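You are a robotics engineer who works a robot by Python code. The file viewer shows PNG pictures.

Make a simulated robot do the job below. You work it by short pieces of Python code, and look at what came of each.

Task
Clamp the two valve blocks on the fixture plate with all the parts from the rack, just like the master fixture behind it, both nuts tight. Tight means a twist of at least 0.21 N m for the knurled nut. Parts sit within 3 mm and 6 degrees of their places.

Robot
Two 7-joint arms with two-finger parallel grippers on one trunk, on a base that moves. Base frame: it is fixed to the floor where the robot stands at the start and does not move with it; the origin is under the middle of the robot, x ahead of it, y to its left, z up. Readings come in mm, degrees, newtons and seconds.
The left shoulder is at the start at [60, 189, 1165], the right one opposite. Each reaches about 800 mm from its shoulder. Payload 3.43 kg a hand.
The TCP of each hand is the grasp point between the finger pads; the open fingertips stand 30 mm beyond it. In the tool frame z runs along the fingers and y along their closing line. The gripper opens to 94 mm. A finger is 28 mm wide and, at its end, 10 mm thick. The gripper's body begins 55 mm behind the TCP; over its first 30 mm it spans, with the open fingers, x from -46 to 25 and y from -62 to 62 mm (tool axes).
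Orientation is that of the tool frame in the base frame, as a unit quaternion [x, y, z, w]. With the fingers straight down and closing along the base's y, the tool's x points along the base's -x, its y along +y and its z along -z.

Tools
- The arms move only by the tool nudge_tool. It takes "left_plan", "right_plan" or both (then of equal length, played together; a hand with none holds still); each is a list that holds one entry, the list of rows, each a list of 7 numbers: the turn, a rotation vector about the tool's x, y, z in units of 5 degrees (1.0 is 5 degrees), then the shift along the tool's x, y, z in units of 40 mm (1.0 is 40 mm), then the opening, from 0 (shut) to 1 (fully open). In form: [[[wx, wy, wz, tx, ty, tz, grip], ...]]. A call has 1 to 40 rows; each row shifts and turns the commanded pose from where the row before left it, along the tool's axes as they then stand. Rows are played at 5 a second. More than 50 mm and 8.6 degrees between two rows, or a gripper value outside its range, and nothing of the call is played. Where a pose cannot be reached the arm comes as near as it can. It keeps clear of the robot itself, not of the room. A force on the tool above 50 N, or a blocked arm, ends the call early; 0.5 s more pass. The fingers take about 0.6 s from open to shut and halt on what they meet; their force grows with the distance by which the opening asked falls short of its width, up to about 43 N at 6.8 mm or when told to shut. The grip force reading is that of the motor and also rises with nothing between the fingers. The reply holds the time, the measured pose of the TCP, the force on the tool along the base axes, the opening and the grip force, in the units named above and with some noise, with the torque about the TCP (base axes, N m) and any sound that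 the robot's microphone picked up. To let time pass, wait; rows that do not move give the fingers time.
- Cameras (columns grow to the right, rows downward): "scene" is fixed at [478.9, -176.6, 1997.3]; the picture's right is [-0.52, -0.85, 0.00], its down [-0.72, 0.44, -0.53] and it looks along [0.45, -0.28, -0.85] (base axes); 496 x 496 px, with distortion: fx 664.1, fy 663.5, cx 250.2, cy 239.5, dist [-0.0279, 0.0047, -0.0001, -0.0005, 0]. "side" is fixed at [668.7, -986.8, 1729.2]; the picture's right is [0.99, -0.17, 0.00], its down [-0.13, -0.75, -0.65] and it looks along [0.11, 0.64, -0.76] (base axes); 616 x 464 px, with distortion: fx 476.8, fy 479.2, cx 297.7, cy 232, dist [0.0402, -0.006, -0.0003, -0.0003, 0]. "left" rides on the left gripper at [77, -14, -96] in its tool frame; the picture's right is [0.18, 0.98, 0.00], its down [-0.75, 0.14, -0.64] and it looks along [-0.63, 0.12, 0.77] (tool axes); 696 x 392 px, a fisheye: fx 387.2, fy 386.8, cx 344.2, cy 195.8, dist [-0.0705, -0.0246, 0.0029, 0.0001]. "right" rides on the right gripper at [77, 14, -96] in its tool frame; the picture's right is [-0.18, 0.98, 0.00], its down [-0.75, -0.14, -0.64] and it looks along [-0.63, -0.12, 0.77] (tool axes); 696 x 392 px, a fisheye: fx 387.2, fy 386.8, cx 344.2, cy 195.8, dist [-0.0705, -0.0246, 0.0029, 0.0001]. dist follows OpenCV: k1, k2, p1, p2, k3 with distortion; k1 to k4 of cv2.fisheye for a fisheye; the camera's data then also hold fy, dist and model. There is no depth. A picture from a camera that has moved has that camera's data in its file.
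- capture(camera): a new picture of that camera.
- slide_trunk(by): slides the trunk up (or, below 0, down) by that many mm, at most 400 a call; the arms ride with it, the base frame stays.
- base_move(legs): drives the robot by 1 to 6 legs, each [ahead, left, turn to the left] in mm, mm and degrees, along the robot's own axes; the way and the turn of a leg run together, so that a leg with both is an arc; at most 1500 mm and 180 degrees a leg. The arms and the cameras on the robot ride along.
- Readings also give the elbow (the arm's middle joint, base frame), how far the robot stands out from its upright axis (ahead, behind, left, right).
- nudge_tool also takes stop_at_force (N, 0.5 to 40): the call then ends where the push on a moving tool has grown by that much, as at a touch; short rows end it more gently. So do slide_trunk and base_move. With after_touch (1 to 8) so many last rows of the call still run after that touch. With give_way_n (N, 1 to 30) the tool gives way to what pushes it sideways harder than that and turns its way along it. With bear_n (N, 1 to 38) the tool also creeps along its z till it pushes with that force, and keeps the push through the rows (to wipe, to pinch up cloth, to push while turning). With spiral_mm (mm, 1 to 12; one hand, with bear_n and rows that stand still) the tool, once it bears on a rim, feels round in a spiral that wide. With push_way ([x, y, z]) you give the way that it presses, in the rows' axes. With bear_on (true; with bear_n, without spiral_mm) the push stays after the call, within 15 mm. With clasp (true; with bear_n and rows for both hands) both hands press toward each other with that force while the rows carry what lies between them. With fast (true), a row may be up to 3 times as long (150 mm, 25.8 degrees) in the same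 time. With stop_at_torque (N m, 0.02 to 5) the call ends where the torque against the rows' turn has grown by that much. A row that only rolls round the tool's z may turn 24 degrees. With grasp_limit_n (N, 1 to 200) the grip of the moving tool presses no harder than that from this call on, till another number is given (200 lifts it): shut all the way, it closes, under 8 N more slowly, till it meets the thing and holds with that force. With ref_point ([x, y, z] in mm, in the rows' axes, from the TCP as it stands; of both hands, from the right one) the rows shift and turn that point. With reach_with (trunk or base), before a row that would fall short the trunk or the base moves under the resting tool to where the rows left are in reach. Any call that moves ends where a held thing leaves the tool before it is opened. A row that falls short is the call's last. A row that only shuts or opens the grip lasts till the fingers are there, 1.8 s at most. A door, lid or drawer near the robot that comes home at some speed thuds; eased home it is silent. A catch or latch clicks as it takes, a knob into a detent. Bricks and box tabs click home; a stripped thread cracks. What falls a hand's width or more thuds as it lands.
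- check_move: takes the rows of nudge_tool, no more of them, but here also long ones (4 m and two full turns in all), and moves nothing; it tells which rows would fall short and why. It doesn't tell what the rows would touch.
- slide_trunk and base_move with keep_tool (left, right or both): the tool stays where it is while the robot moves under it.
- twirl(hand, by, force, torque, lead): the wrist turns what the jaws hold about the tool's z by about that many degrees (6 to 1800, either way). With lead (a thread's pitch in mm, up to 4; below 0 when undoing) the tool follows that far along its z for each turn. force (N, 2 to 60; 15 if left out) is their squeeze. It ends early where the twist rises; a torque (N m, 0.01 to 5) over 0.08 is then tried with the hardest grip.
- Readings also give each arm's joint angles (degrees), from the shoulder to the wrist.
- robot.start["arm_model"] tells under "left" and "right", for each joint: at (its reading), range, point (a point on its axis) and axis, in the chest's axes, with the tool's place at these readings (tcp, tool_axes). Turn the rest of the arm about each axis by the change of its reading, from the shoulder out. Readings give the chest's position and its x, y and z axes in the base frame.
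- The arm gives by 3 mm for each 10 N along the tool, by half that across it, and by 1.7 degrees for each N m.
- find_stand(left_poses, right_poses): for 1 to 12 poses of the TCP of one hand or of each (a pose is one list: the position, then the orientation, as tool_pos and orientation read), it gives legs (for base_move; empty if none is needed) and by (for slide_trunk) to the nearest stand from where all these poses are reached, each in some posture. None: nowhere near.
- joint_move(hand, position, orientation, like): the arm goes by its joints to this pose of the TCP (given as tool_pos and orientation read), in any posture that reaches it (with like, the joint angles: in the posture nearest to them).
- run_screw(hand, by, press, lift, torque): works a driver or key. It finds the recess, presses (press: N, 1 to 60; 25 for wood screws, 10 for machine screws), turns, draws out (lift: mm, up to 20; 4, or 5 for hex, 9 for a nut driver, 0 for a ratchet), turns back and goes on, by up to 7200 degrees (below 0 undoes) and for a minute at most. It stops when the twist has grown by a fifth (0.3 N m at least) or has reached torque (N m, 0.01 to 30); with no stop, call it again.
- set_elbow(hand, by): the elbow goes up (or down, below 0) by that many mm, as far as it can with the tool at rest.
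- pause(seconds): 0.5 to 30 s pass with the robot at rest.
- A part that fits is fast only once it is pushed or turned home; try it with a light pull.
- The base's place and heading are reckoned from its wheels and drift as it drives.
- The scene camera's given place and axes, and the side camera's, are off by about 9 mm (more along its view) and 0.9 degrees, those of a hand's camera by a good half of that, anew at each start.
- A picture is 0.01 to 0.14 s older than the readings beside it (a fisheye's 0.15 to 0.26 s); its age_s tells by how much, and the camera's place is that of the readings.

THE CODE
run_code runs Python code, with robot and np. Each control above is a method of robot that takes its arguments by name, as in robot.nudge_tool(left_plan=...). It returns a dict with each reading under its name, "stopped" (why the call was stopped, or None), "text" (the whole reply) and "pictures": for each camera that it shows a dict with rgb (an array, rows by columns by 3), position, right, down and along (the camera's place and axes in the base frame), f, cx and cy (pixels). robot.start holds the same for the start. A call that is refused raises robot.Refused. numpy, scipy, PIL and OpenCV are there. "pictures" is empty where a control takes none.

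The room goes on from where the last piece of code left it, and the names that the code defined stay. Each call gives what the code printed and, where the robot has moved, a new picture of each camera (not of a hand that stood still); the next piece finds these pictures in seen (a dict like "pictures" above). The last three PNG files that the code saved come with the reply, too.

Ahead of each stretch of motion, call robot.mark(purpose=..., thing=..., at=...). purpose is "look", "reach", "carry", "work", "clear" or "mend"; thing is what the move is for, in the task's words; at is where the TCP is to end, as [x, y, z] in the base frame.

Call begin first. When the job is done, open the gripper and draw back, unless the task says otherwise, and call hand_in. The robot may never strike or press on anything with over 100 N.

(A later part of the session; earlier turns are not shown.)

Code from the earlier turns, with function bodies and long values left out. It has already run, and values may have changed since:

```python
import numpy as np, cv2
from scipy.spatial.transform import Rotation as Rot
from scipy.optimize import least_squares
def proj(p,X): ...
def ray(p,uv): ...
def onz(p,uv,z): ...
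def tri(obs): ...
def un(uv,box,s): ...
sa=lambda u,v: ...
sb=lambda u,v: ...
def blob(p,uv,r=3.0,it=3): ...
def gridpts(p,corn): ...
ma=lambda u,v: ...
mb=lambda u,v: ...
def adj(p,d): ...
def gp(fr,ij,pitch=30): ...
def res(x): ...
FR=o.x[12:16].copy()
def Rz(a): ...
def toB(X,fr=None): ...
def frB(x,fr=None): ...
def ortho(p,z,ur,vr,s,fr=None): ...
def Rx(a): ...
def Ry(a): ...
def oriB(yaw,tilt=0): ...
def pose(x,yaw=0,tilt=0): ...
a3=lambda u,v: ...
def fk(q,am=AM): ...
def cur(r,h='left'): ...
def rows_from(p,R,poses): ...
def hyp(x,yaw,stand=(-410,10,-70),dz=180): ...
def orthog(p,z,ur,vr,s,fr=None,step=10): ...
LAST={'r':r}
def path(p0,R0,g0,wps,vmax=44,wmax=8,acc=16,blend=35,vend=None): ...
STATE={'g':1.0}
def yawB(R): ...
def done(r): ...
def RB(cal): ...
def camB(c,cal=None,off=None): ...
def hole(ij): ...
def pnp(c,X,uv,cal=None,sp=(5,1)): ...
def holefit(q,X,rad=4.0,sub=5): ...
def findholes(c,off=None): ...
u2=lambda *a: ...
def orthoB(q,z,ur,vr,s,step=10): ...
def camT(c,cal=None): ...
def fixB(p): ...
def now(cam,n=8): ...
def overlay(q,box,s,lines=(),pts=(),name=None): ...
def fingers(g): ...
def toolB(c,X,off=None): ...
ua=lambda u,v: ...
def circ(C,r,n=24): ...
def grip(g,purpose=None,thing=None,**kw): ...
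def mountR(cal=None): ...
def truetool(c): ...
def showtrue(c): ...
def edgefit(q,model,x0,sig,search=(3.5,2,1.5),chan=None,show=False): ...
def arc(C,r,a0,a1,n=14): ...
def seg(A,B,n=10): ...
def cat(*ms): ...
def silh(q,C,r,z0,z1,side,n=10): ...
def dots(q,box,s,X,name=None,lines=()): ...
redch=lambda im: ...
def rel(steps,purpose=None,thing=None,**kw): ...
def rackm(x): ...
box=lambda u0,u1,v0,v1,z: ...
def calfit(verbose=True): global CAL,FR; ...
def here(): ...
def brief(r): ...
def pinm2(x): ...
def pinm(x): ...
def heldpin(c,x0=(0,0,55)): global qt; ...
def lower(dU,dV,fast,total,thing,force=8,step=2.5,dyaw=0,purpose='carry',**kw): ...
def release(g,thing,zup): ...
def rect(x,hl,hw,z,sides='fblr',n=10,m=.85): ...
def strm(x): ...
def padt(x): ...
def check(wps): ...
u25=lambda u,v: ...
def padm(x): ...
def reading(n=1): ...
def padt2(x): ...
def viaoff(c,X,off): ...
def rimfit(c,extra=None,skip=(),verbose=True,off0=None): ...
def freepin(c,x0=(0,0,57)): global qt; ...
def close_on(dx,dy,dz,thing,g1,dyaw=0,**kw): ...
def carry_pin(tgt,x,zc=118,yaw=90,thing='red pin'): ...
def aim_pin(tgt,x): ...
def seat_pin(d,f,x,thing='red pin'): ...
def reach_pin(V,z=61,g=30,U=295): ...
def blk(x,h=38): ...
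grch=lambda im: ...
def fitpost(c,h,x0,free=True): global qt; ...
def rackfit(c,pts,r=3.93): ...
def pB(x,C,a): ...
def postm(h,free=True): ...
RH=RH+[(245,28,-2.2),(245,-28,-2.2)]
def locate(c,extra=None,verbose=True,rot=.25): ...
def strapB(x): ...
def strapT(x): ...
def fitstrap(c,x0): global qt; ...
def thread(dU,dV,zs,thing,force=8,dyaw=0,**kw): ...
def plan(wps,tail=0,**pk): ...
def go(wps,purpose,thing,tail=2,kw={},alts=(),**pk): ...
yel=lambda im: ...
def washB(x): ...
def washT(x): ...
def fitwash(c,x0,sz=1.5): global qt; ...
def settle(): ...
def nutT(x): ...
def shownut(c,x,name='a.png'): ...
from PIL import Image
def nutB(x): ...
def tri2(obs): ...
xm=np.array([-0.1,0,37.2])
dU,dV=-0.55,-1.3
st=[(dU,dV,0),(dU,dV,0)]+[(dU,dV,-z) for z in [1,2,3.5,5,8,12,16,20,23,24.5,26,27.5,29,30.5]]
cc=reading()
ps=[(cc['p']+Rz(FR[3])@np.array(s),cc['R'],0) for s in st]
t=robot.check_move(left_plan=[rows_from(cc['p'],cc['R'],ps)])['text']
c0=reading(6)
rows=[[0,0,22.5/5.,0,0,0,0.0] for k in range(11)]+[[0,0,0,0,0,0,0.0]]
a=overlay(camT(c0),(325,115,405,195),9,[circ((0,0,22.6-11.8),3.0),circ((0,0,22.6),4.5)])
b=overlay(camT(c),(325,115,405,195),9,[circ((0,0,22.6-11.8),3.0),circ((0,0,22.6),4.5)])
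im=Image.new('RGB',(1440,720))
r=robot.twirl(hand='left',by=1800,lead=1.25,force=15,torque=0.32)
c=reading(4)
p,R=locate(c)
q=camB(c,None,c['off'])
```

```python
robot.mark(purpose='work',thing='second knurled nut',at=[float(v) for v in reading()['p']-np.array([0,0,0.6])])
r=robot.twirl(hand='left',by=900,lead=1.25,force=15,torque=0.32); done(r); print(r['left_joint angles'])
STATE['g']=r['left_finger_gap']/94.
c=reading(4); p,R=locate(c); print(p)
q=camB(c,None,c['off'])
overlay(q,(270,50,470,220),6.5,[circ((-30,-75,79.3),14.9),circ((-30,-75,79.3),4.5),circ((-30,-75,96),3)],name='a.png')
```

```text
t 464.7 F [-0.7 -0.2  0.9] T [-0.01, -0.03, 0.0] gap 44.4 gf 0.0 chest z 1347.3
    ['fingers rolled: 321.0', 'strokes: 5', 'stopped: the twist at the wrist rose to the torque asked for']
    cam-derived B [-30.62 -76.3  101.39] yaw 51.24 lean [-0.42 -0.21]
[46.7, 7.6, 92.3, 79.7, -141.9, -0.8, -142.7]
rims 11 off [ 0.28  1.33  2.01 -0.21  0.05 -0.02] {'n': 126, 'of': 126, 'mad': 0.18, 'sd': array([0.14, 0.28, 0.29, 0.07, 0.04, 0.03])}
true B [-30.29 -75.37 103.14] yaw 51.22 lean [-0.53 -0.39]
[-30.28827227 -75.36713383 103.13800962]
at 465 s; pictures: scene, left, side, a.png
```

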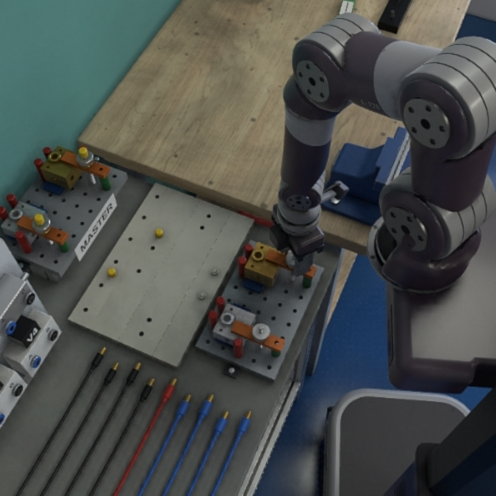

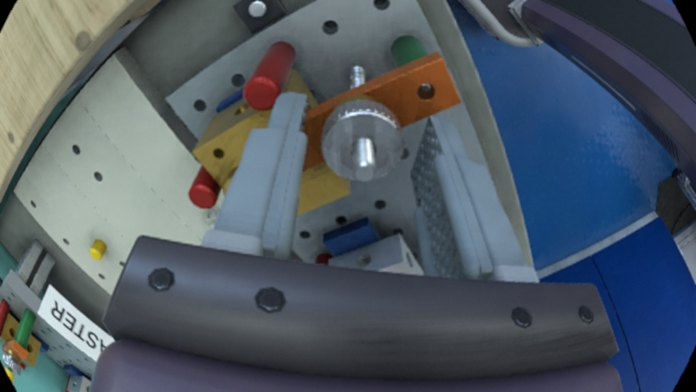

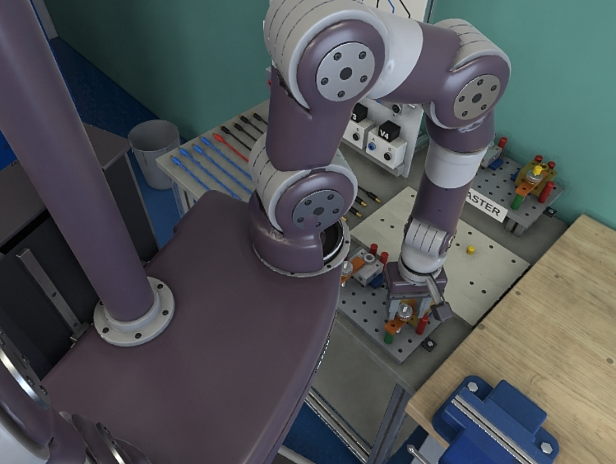

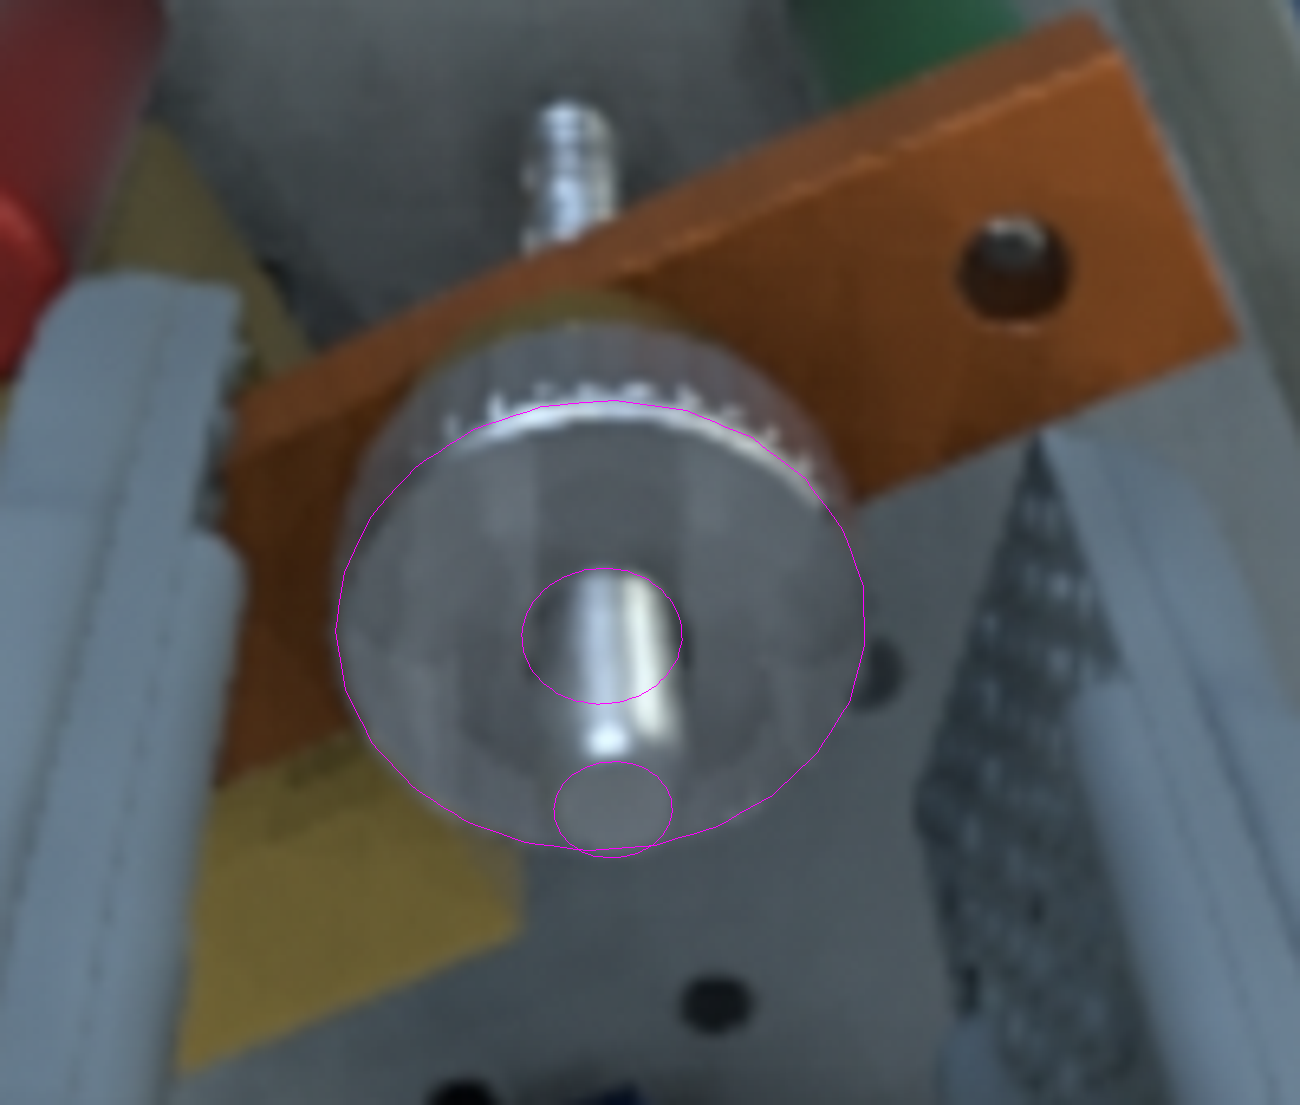

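```python
p,y=here()
def mk(y1,y2,yf,u1=5,u2=60):
    return [([p[0],p[1],150],y+20,44.4),([u1,-73,152],y1,40),([u2,-70,150],y2,34),([246.3,-58.9,120],yf,32),([246.3,-58.9,62],yf,32)]
c_=[mk(160,250,270),mk(170,270,280),mk(170,290,310),mk(150,230,250),mk(180,300,340),mk(160,270,270,-10,30)]
for A in c_:
    rows,W=plan(A,2); print(len(rows),robot.check_move(left_plan=[rows[:40]])['text'][:160])
```

```text
36 every row is in reach
39 every row is in reach
41 every row is in reach
34 every row is in reach
43 every row is in reach
39 every row is in reach
at 465 s; pictures: scene, side
```

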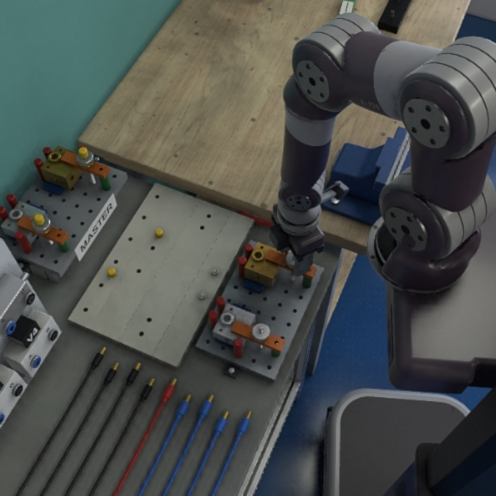

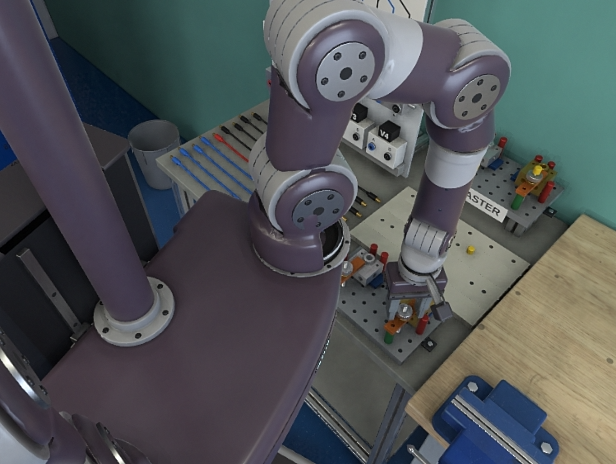

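```python
r=go(mk(135,235,270,20,110),'reach','yellow cap',alts=(mk(160,250,270),),tail=2)
c=reading(4); p,R=locate(c); print(p)
Image.fromarray(c['pic']['rgb']).resize((1392,784),Image.LANCZOS).save('a.png')
```

```text
t 469.8 F [ 0.4  0.1 -0.5] T [-0.01, -0.03, 0.01] gap 34.6 gf 0.0 chest z 1346.3
    ["left hand out of reach, approached as far as the arm can: row 24 (row 24: the arm can't take that pose from this posture; short by 9.0 mm and 8.0 degrees)"]
    cam-derived B [ 96.72 -69.69 148.99] yaw -140.06 lean [ 0.15 -0.11]
    q [56.6, 60.4, -6.3, 125.7, -63.1, 0.0, -62.7] rows 35
Traceback (most recent call last):
  File "code119", line 2, in <module>
    r=go(mk(135,235,270,20,110),'reach','yellow cap',alts=(mk(160,250,270),),tail=2)
  File "code81", line 15, in go
    assert 'out of reach' not in r['text']
           ^^^^^^^^^^^^^^^^^^^^^^^^^^^^^^^
AssertionError
at 470 s; pictures: scene, left, side
```

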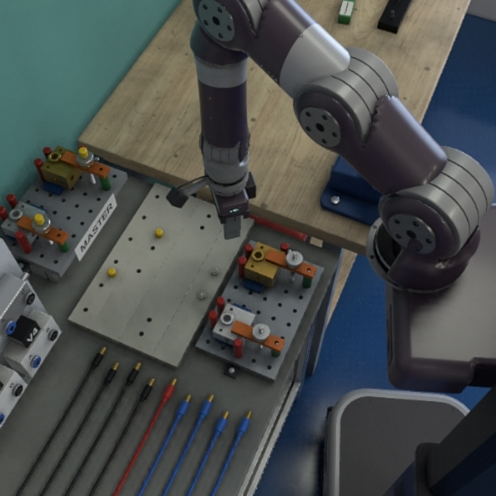

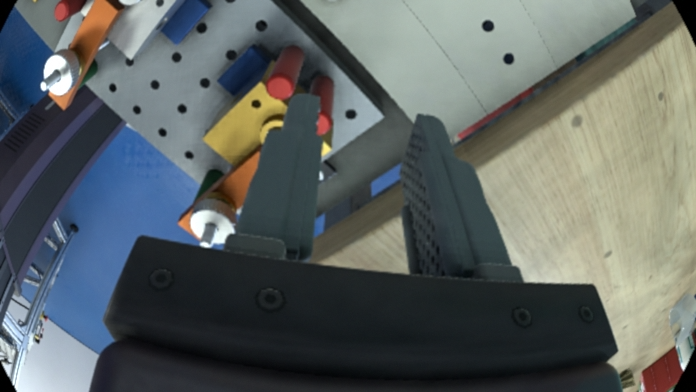

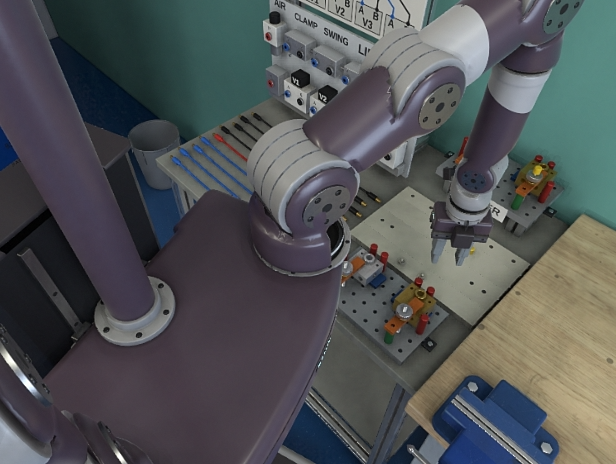

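```python
p,y=here(); print(p,y)
for yf in (240,270,300,330):
    rows,W=plan([([246.3,-58.9,120],yf,32),([246.3,-58.9,62],yf,32)],2); print(yf,len(rows),robot.check_move(left_plan=[rows])['text'][:160])
```

```text
[ 96.7242577  -69.69486238 148.99188883] -140.0609277076578
240 11 left hand would fall short: row 2, 3, 4, 5 (row 2: joint 5 at its end (1 is at the shoulder); short by 12.0 mm and 2.0 degrees; another posture of the arm reach
270 13 left hand would fall short: row 1, 2, 3, 4, 5, 6, 7, 8 (row 1: the arm can't take that pose from this posture; short by 4.0 mm and 1.0 degrees; another posture 
300 17 left hand would fall short: row 2 (row 2: the arm can't take that pose from this posture; short by 11.0 mm and 5.0 degrees; another posture of the arm reaches t
330 21 left hand would fall short: row 3, 4, 5, 6, 7, 8, 9, 10, 11, 12, 13, 14, 16 (row 3: joint 5 at its end (1 is at the shoulder); short by 11.0 mm and 7.0 degrees;
at 470 s; pictures: scene, side
```

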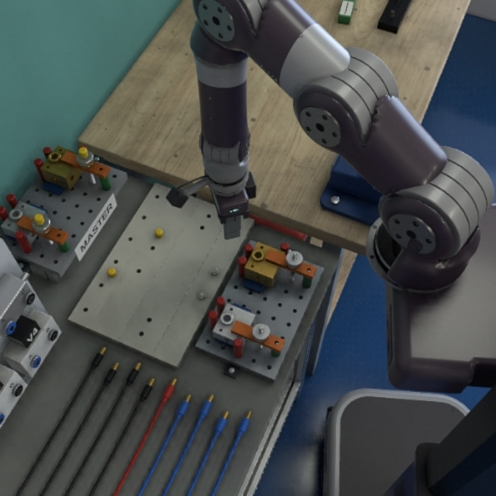

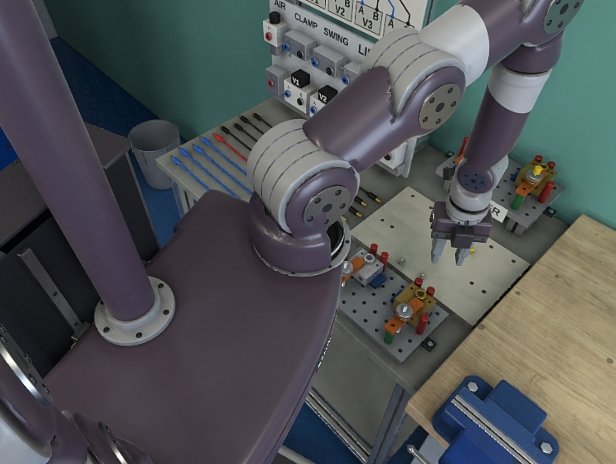

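```python
r=LAST['r']; q0=np.array(r['left_joint angles'],float); CP=np.array(r['chest position'],float); CA=np.array(r['chest axes'],float).T
def fkB(qq):
    pp,RR,pts=fk(qq); return toB(CP+CA@pp),CA@RR,np.array([toB(CP+CA@x) for x in pts])
print(fkB(q0)[0],yawB(fkB(q0)[1]))
def ikq(X,yaw,qs,w=.02):
    Rt=oriB(yaw)
    f=lambda qq: np.r_[fkB(qq)[0]-X, np.degrees(Rot.from_matrix(Rt.T@fkB(qq)[1]).as_rotvec())*3, w*(qq-qs)]
    return least_squares(f,qs).x
for yf in (270,):
    qt=ikq(np.array([246.3,-58.9,72]),yf,np.array([60,70,5,90,0,15,-75.])); print(qt.round(1))
    for s_ in np.linspace(0,1,9):
        P_,R_,pts=fkB(q0+(qt-q0)*s_); print(P_.round(0),'tip',(P_+Rz(-FR[3])@R_[:,2]*33).round(0),'yaw %.0f'%yawB(R_),'cam',(P_+Rz(-FR[3])@R_@np.array([95,-14,-96])).round(0))
```

```text
[ 96.09181992 -66.999161   148.75852958] -140.0502870320109
[ 62.1  79.6  -0.3  74.6  -0.1  26.1 -81.1]
[ 96. -67. 149.] tip [ 96. -67. 116.] yaw -140 cam [160.   5. 245.]
[125. -60. 137.] tip [126. -59. 104.] yaw -134 cam [177.  14. 238.]
[150. -54. 127.] tip [152. -52.  94.] yaw -127 cam [191.  23. 231.]
[172. -49. 117.] tip [174. -46.  84.] yaw -121 cam [202.  30. 223.]
[191. -46. 107.] tip [192. -42.  74.] yaw -114 cam [211.  36. 214.]
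[207. -45.  97.] tip [208. -41.  65.] yaw -108 cam [218.  39. 203.]
[221. -47.  88.] tip [222. -44.  55.] yaw -102 cam [223.  40. 192.]
[234. -51.  80.] tip [234. -50.  47.] yaw -96 cam [228.  39. 180.]
[246. -59.  72.] tip [246. -59.  39.] yaw -90 cam [232.  36. 168.]
at 470 s; pictures: none, as the robot has not moved
```

```python
X=frB([246.3,-58.9,70]); quat=Rot.from_matrix(oriB(270)).as_quat()
robot.mark(purpose='reach',thing='yellow cap',at=[float(v) for v in X])
r=robot.joint_move(hand='left',position=[float(v) for v in X],orientation=[float(v) for v in quat],like=[float(v) for v in qt]); done(r); print(r['left_joint angles'])
STATE['g']=r['left_finger_gap']/94.
c=reading(4); p,R=locate(c); print(p)
Image.fromarray(c['pic']['rgb']).resize((1392,784),Image.LANCZOS).save('a.png')
```

```text
t 472.0 F [ 0.6 -0.3 -0.7] T [-0.04, -0.04, -0.01] gap 34.6 gf 0.0 chest z 1346.3
    cam-derived B [249.13 -59.31  68.89] yaw -90.15 lean [-0.23  0.11]
[62.2, 87.6, -15.2, 81.4, -0.1, 26.3, -81.5]
rims 7 off [ 0.52  1.27 -0.49 -0.04  0.36 -0.09] {'n': 72, 'of': 81, 'mad': 0.3, 'sd': array([0.37, 0.3 , 0.29, 0.09, 0.1 , 0.05])}
true B [249.03 -58.16  68.03] yaw -90.24 lean [-0.65  0.09]
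[249.02876232 -58.16409495  68.03058082]
at 472 s; pictures: scene, left, side, a.png
```

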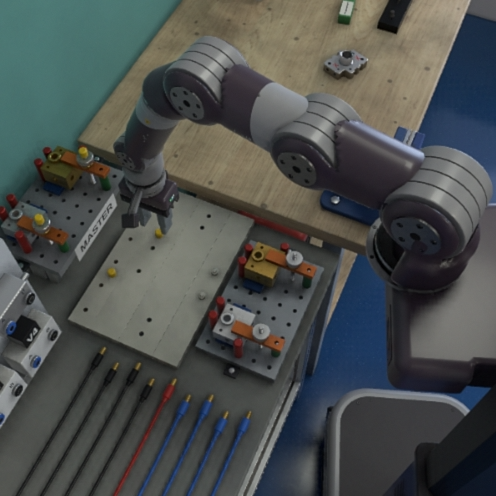

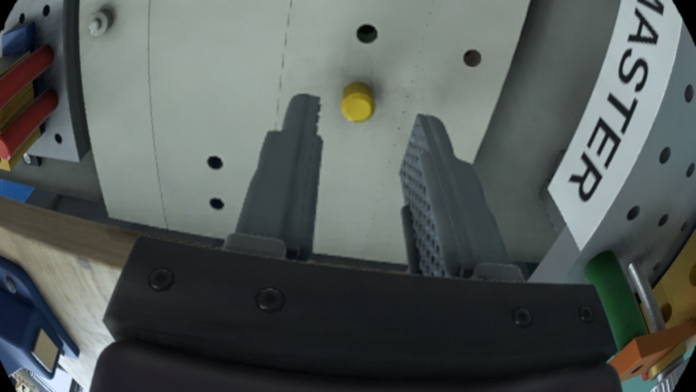

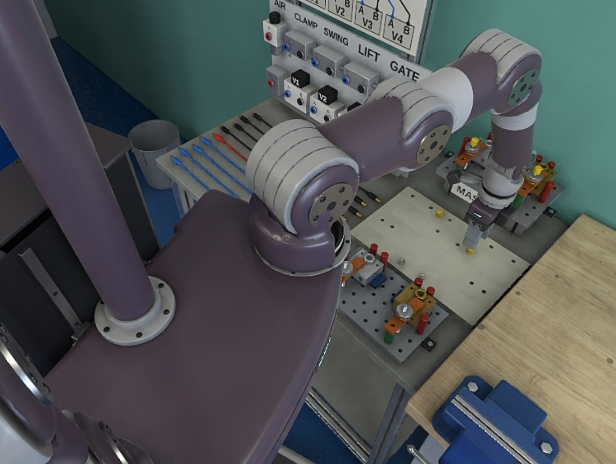

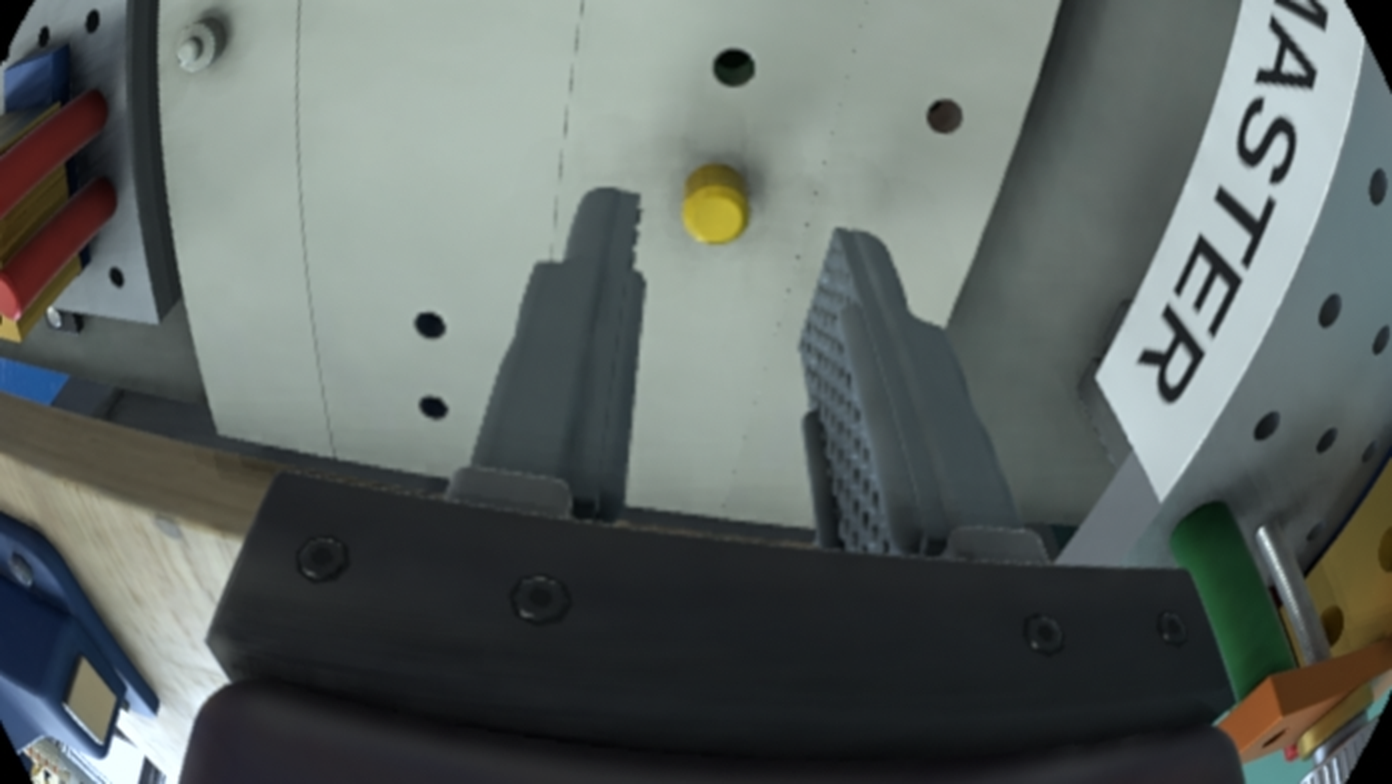

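```python
def capB(q,x,zb=-2.2):
    a=np.degrees(np.arctan2(*(q['position'][:2]-x[:2])[::-1])); r_=x[3]
    return cat(arc((x[0],x[1],x[2]-.5),r_-.3,a+105,a+255,12),arc((x[0],x[1],zb),r_,a-70,a+70,12),silh(q,x,r_,zb+1,x[2]-2,1,4),silh(q,x,r_,zb+1,x[2]-2,-1,4))
q=camB(c,None,c['off'])
xc,inf=edgefit(q,lambda x:capB(q,x),np.array([246.3,-58.9,12,7.5]),[3,3,2,1],search=(4,2.5,1.5),chan=yel); print(xc,inf)
overlay(q,(325,65,395,135),12,[circ(xc[:3],xc[3]),circ((xc[0],xc[1],-2.2),xc[3])],name='a.png')
print('axis at cap',p+R[:,2]*(p[2]-8))
```

```text
[247.31241406 -59.04856362  11.88569689   6.94586143] {'n': 31, 'of': 32, 'mad': 0.09, 'sd': array([0.06, 0.13, 0.42, 0.08])}
axis at cap [248.34528488 -58.06511849   8.00397259]
at 472 s; pictures: a.png
```

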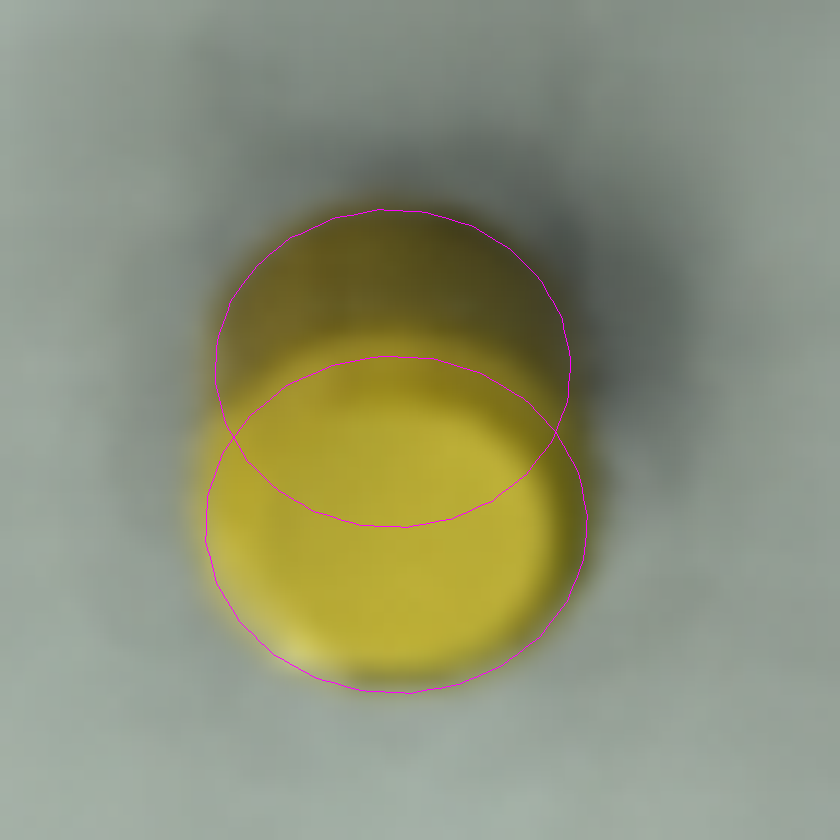

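```python
dU,dV=xc[0]-248.45,xc[1]+58.07; dz=35.0-p[2]
st=[(dU*.6,dV*.6,dz*.3,0,32),(dU,dV,dz*.65,0,29),(dU,dV,dz*.9,0,27),(dU,dV,dz,0,26),(dU,dV,dz,0,26)]
r=rel(st,'reach','yellow cap'); print(r['left_joint angles'])
c=reading(4); p,R=locate(c); print(p)
q=camB(c,None,c['off']); xc,inf=edgefit(q,lambda x:capB(q,x),xc,[3,3,.3,.2],search=(4,2.5,1.5),chan=yel); print(xc,inf); xt=R.T@(xc[:3]-p); print('cap top in tool',xt)
overlay(q,(290,70,440,200),7,[circ(xc[:3],xc[3]),circ((xc[0],xc[1],-2.2),xc[3])],name='a.png')
```

```text
t 473.5 F [0.9 1.6 0.6] T [-0.02, 0.01, -0.01] gap 25.7 gf 0.2 chest z 1346.3
    cam-derived B [245.54 -61.11  36.28] yaw -90.07 lean [-0.02 -0.14]
[62.2, 92.7, -14.3, 76.3, 0.2, 25.1, -81.7]
rims 6 off [-0.3   2.15  0.11  0.06  0.1  -0.29] {'n': 57, 'of': 71, 'mad': 0.23, 'sd': array([0.3 , 0.2 , 0.23, 0.08, 0.08, 0.04])}
true B [244.73 -58.97  35.98] yaw -90.36 lean [-0.19 -0.06]
[244.73457827 -58.9736063   35.9843078 ]
[246.77739267 -59.68123422  11.93407643   6.98811279] {'n': 29, 'of': 32, 'mad': 0.13, 'sd': array([0.05, 0.09, 0.21, 0.06])}
cap top in tool [-0.66759633  2.12791694 24.04399595]
at 473 s; pictures: scene, left, side, a.png
```

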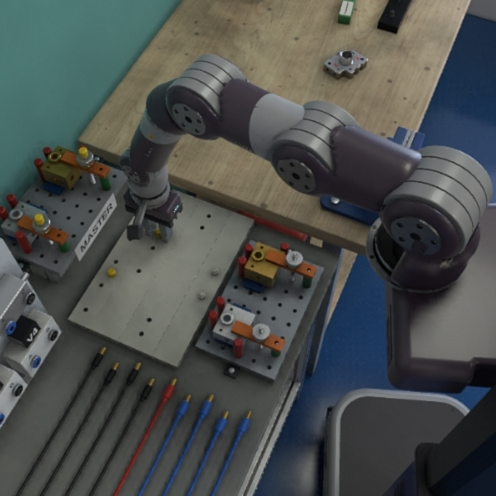

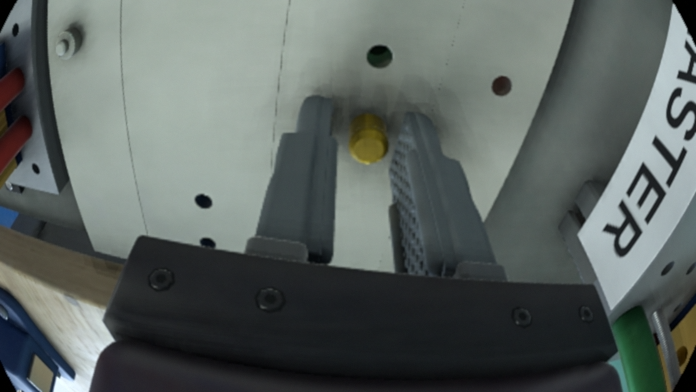

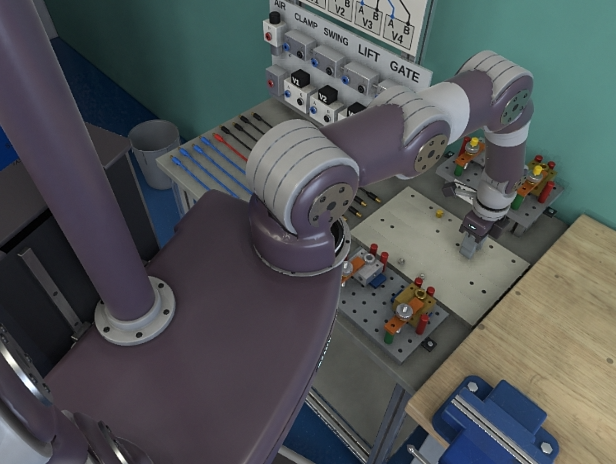

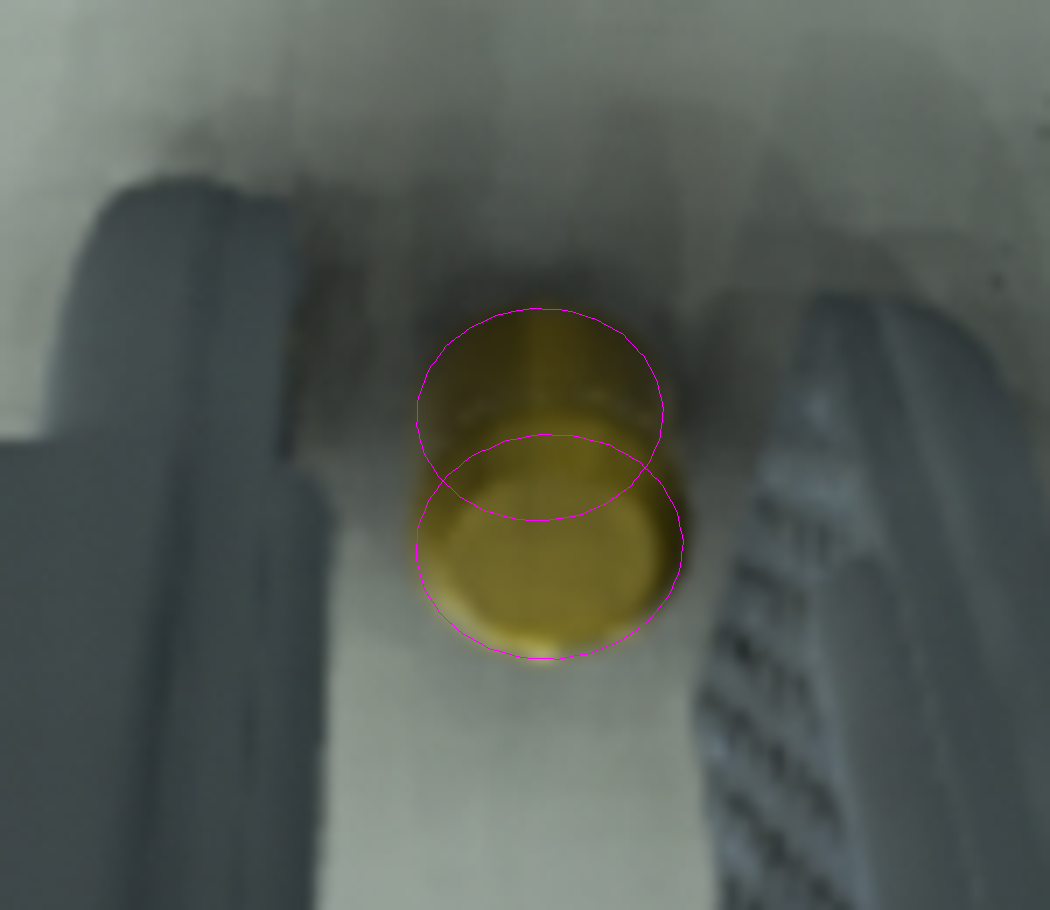

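```python
r=close_on(-0.5,1.7,2.3,'yellow cap',21)
assert 10<r['left_finger_gap']<16
cg=reading(4); pg,Rg=locate(cg); print('grip height',pg[2])
p,y=here()
A=[([p[0],p[1],100],y,0),([110,-68,148],y,0),([-30,-75,154],y,0),([-30,-75,142],y,0)]
A2=[([p[0],p[1],100],y,0),([110,-68,148],y-8,0),([-30,-75,154],y-16,0),([-30,-75,142],y-16,0)]
r=go(A2,'carry','yellow cap',alts=(A,),tail=3)
c=reading(6); p,R=locate(c); print(p)
Image.fromarray(c['pic']['rgb']).resize((1392,784),Image.LANCZOS).save('a.png')
```

```text
t 474.5 F [-1.  -0.8  1.6] T [0.01, -0.03, 0.0] gap 13.7 gf 43.1 chest z 1346.3
    cam-derived B [248.18 -60.32  33.88] yaw -90.17 lean [-0.18 -0.02]
rims 5 off [ 0.44  0.54 -0.88  0.15  0.39 -0.27] {'n': 48, 'of': 60, 'mad': 0.32, 'sd': array([0.35, 0.24, 0.25, 0.1 , 0.1 , 0.05])}
true B [247.67 -59.62  32.38] yaw -90.44 lean [-0.64  0.16]
grip height 32.38086696756194
t 477.6 F [ 0.  -0.4  0. ] T [0.01, 0.03, 0.02] gap 13.7 gf 43.1 chest z 1345.0
    cam-derived B [-30.97 -77.14 141.29] yaw -106.03 lean [0.03 0.08]
    q [45.6, 51.8, 14.9, 137.3, 0.2, -24.1, -81.0] rows 15
rims 7 off [ 1.29  1.5   2.1  -0.01  0.2  -0.07] {'n': 80, 'of': 81, 'mad': 0.1, 'sd': array([0.49, 0.46, 0.5 , 0.11, 0.1 , 0.03])}
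true B [-29.93 -75.71 143.42] yaw -106.10 lean [-0.23  0.09]
[-29.93417441 -75.70557956 143.41686861]
at 478 s; pictures: scene, left, side, a.png
```

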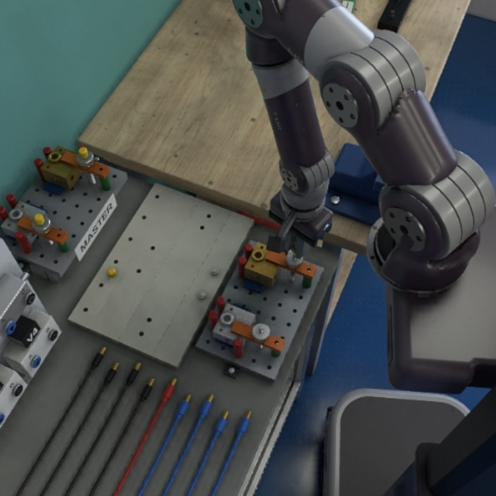

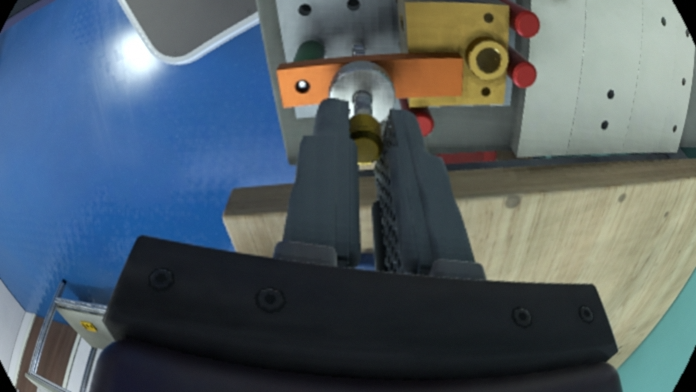

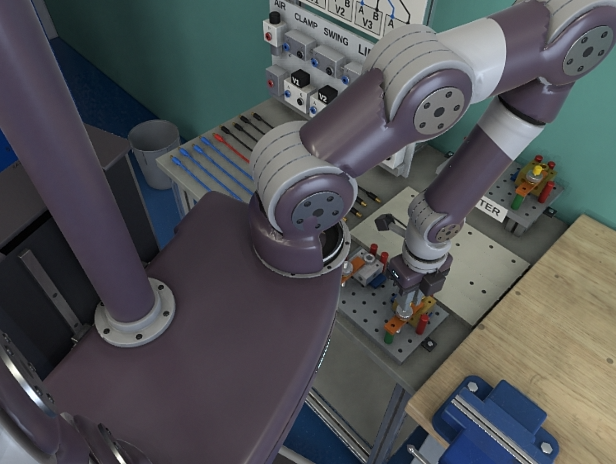

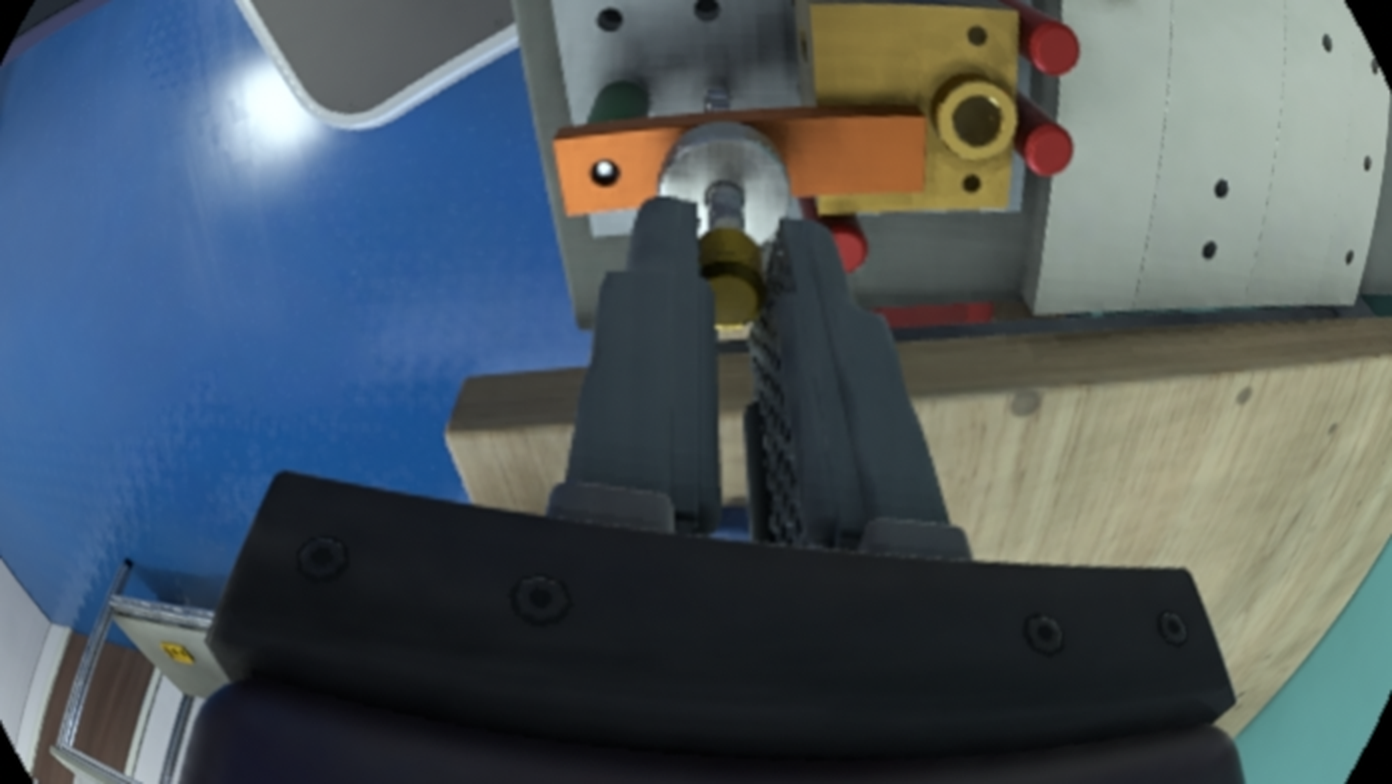

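```python
def capT(x,r_=7.0,h=14.1):   # x: centre of the mouth, tool frame
    return cat(arc(x,r_,-60,60,14),arc((x[0],x[1],x[2]-h+.5),r_-.3,150,230,8))
for rot in (.05,.25):
    pg,Rg=locate(cg,rot=rot); qg=camB(cg,None,cg['off'])
    f=lambda x:(lambda a: cat(arc((x[0],x[1],-2.2),7.0,a-60,a+60,14),arc((x[0],x[1],11.4),6.7,a+135,a+215,8)))(np.degrees(np.arctan2(*(qg['position'][:2]-x[:2])[::-1])))
    xx,inf=edgefit(qg,f,np.array([246.8,-59.5]),[2,2],search=(3,2,1.5),chan=yel); print(xx,inf,'mouth in tool',Rg.T@(np.r_[xx,-2.2]-pg))
for z in (34.5,35.5,36.5):
    xx,inf=edgefit(camT(c),lambda x:capT(np.r_[x,z]),np.array([0,0.]),[2,2],search=(3,2,1.5),chan=yel); print(z,xx,inf)
a=overlay(qg,(0,0,696,300),2,[circ(np.array(h,float),3.93) for h in RH])
q=camB(c,None,c['off'])
b=overlay(q,(320,50,410,175),6.3,[circ((-30,-75,79.3),14.9),circ((-30,-75,79.3),4.5),circ((-30,-75,96),3),circ(p+R@np.array([-.5,0,35.5]),7),circ(p+R@np.array([-.5,0,21.4]),7)])
a.save('a.png'); b.save('b.png')
```

```text
rims 5 off [-0.52  0.85 -0.59  0.06  0.15 -0.18] {'n': 47, 'of': 60, 'mad': 0.28, 'sd': array([0.21, 0.16, 0.16, 0.06, 0.05, 0.04])}
true B [247.23 -59.44  32.86] yaw -90.36 lean [-0.4   0.06]
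[246.58951384 -58.86603915] {'n': 17, 'of': 22, 'mad': 0.17, 'sd': array([0.11, 0.06])} mouth in tool [ 0.53470396 -0.39830238 35.0635454 ]
rims 5 off [ 0.44  0.54 -0.88  0.15  0.39 -0.27] {'n': 48, 'of': 60, 'mad': 0.32, 'sd': array([0.35, 0.24, 0.25, 0.1 , 0.1 , 0.05])}
true B [247.67 -59.62  32.38] yaw -90.44 lean [-0.64  0.16]
[246.81160589 -58.74610206] {'n': 17, 'of': 22, 'mad': 0.24, 'sd': array([0.11, 0.06])} mouth in tool [ 0.77927741 -0.4806965  34.59059088]
34.5 [ 0.3358411  -0.19054142] {'n': 16, 'of': 22, 'mad': 0.33, 'sd': array([0.08, 0.11])}
35.5 [-0.16957982 -0.00679124] {'n': 13, 'of': 22, 'mad': 0.38, 'sd': array([0.09, 0.12])}
36.5 [-0.55544215 -0.04233537] {'n': 14, 'of': 22, 'mad': 0.39, 'sd': array([0.08, 0.14])}
at 478 s; pictures: a.png, b.png
```

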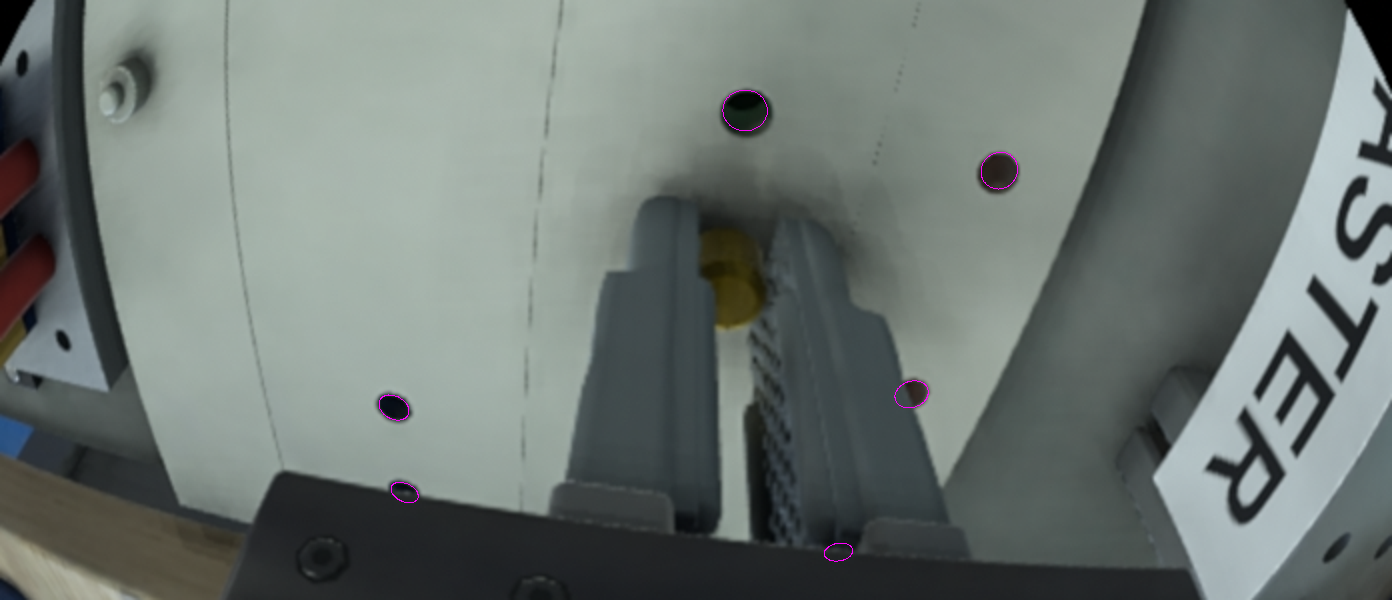

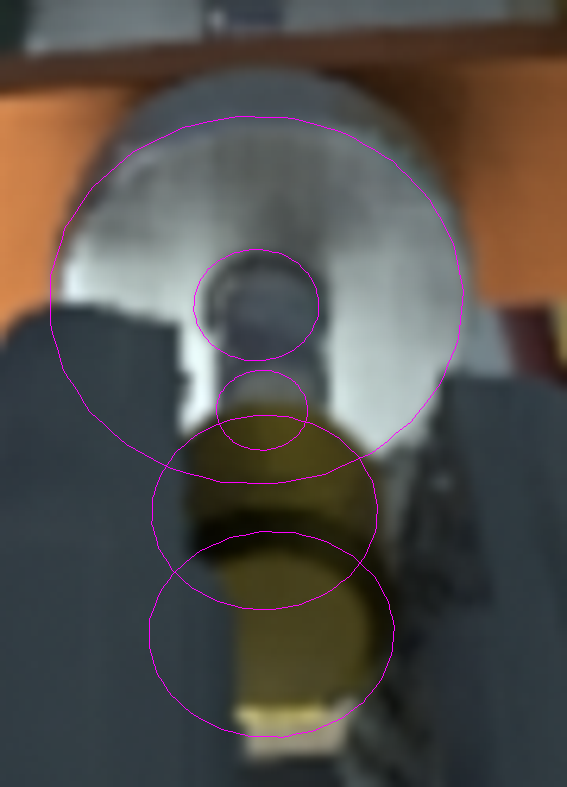

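```python
def studfit(c,S,ztop,zs):
    q=camB(c,None,c['off'])
    def m(x):
        a=np.degrees(np.arctan2(*(q['position'][:2]-x[:2])[::-1]))
        return cat(arc((x[0],x[1],ztop-10),14.9,a-50,a+50,10),arc((x[0],x[1],ztop-2),14.9,a+60,a+100,5),arc((x[0],x[1],ztop-2),14.9,a-85,a-60,4),arc((x[0],x[1],ztop),4.5,a-70,a+70,8),silh(q,x,3.9,ztop+4,zs-4,1,5),silh(q,x,3.9,ztop+4,zs-4,-1,5))
    xx,inf=edgefit(q,m,np.array(S,float),[2,2],search=(3,2,1.5),chan=lambda im:im.mean(2)); print('stud seen at',xx,inf)
    return xx,m,q
c=reading(8); p,R=locate(c)
xs,m_,q=studfit(c,(-30,-75),79.3,96)
xm=np.array([0.3,-0.1,35.0]); mo=p+R@xm; print('mouth',mo,'offset',xs-mo[:2])
overlay(q,(320,50,410,175),8,[circ((*xs,79.3),14.9),circ((*xs,69.3),14.9),circ((*xs,79.3),4.5),circ((*xs,96),3),circ(mo,7),circ(p+R@(xm-[0,0,14.1]),7)],name='a.png')
```

```text
rims 7 off [ 1.3   1.5   2.11 -0.01  0.2  -0.07] {'n': 80, 'of': 81, 'mad': 0.1, 'sd': array([0.49, 0.46, 0.5 , 0.11, 0.1 , 0.03])}
true B [-29.93 -75.7  143.42] yaw -106.10 lean [-0.23  0.09]
stud seen at [-29.22611345 -75.00757272] {'n': 32, 'of': 37, 'mad': 0.32, 'sd': array([0.06, 0.08])}
mouth [-30.08661957 -75.33219728 108.42100371] offset [0.86050613 0.32462456]
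at 478 s; pictures: a.png
```

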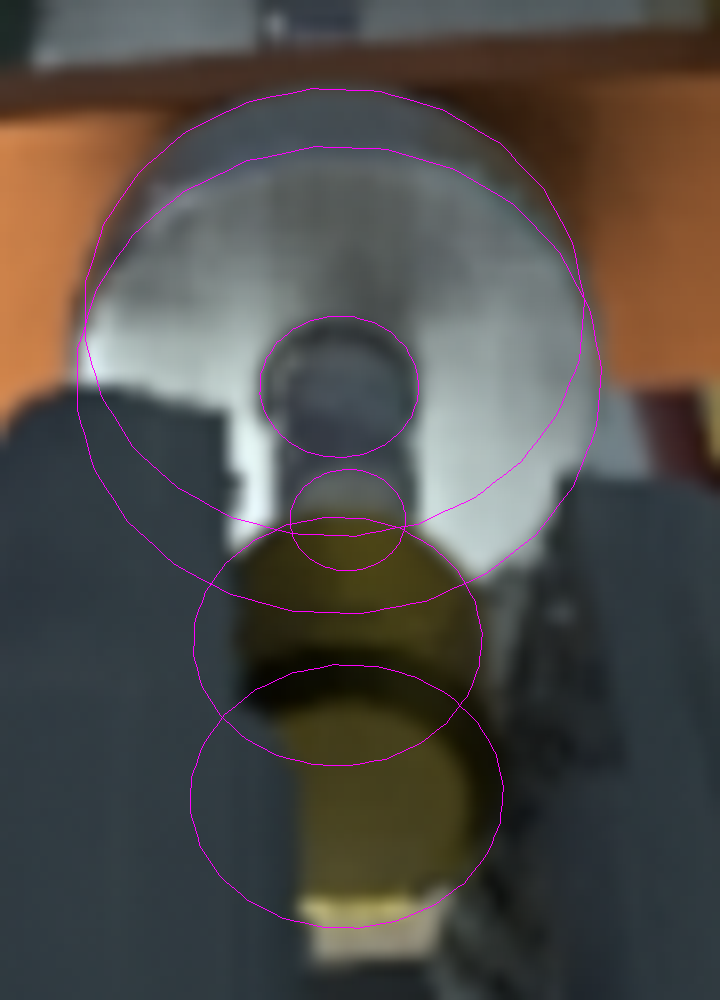

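```python
d=(xs-mo[:2])*0.8; dz=mo[2]-98.0
r=rel([(d[0]*.7,d[1]*.7,-dz*.5),(d[0],d[1],-dz*.85),(d[0],d[1],-dz),(d[0],d[1],-dz)],'carry','yellow cap')
c=reading(8); p,R=locate(c)
xs,m_,q=studfit(c,(-29.5,-75),79.3,90)
mo=p+R@xm; print('mouth',mo,'offset',xs-mo[:2])
overlay(q,(320,50,410,175),8,[circ((*xs,79.3),14.9),circ((*xs,69.3),14.9),circ((*xs,79.3),4.5),circ((*xs,96),3),circ(mo,7),circ(p+R@(xm-[0,0,14.1]),7)],name='a.png')
```

```text
t 478.5 F [ 1.1  0.4 -0.8] T [0.01, -0.01, -0.01] gap 13.7 gf 43.4 chest z 1344.9
    cam-derived B [-30.26 -76.1  132.2 ] yaw -106.02 lean [-0.01  0.  ]
rims 7 off [ 0.5   1.09  1.05  0.04  0.07 -0.07] {'n': 82, 'of': 82, 'mad': 0.13, 'sd': array([0.44, 0.48, 0.49, 0.12, 0.1 , 0.03])}
true B [-29.81 -75.   133.21] yaw -106.09 lean [-0.15  0.06]
stud seen at [-29.47655838 -74.89234126] {'n': 33, 'of': 37, 'mad': 0.44, 'sd': array([0.06, 0.07])}
mouth [-29.91478246 -74.64722195  98.20683872] offset [ 0.43822408 -0.2451193 ]
at 479 s; pictures: scene, left, side, a.png
```

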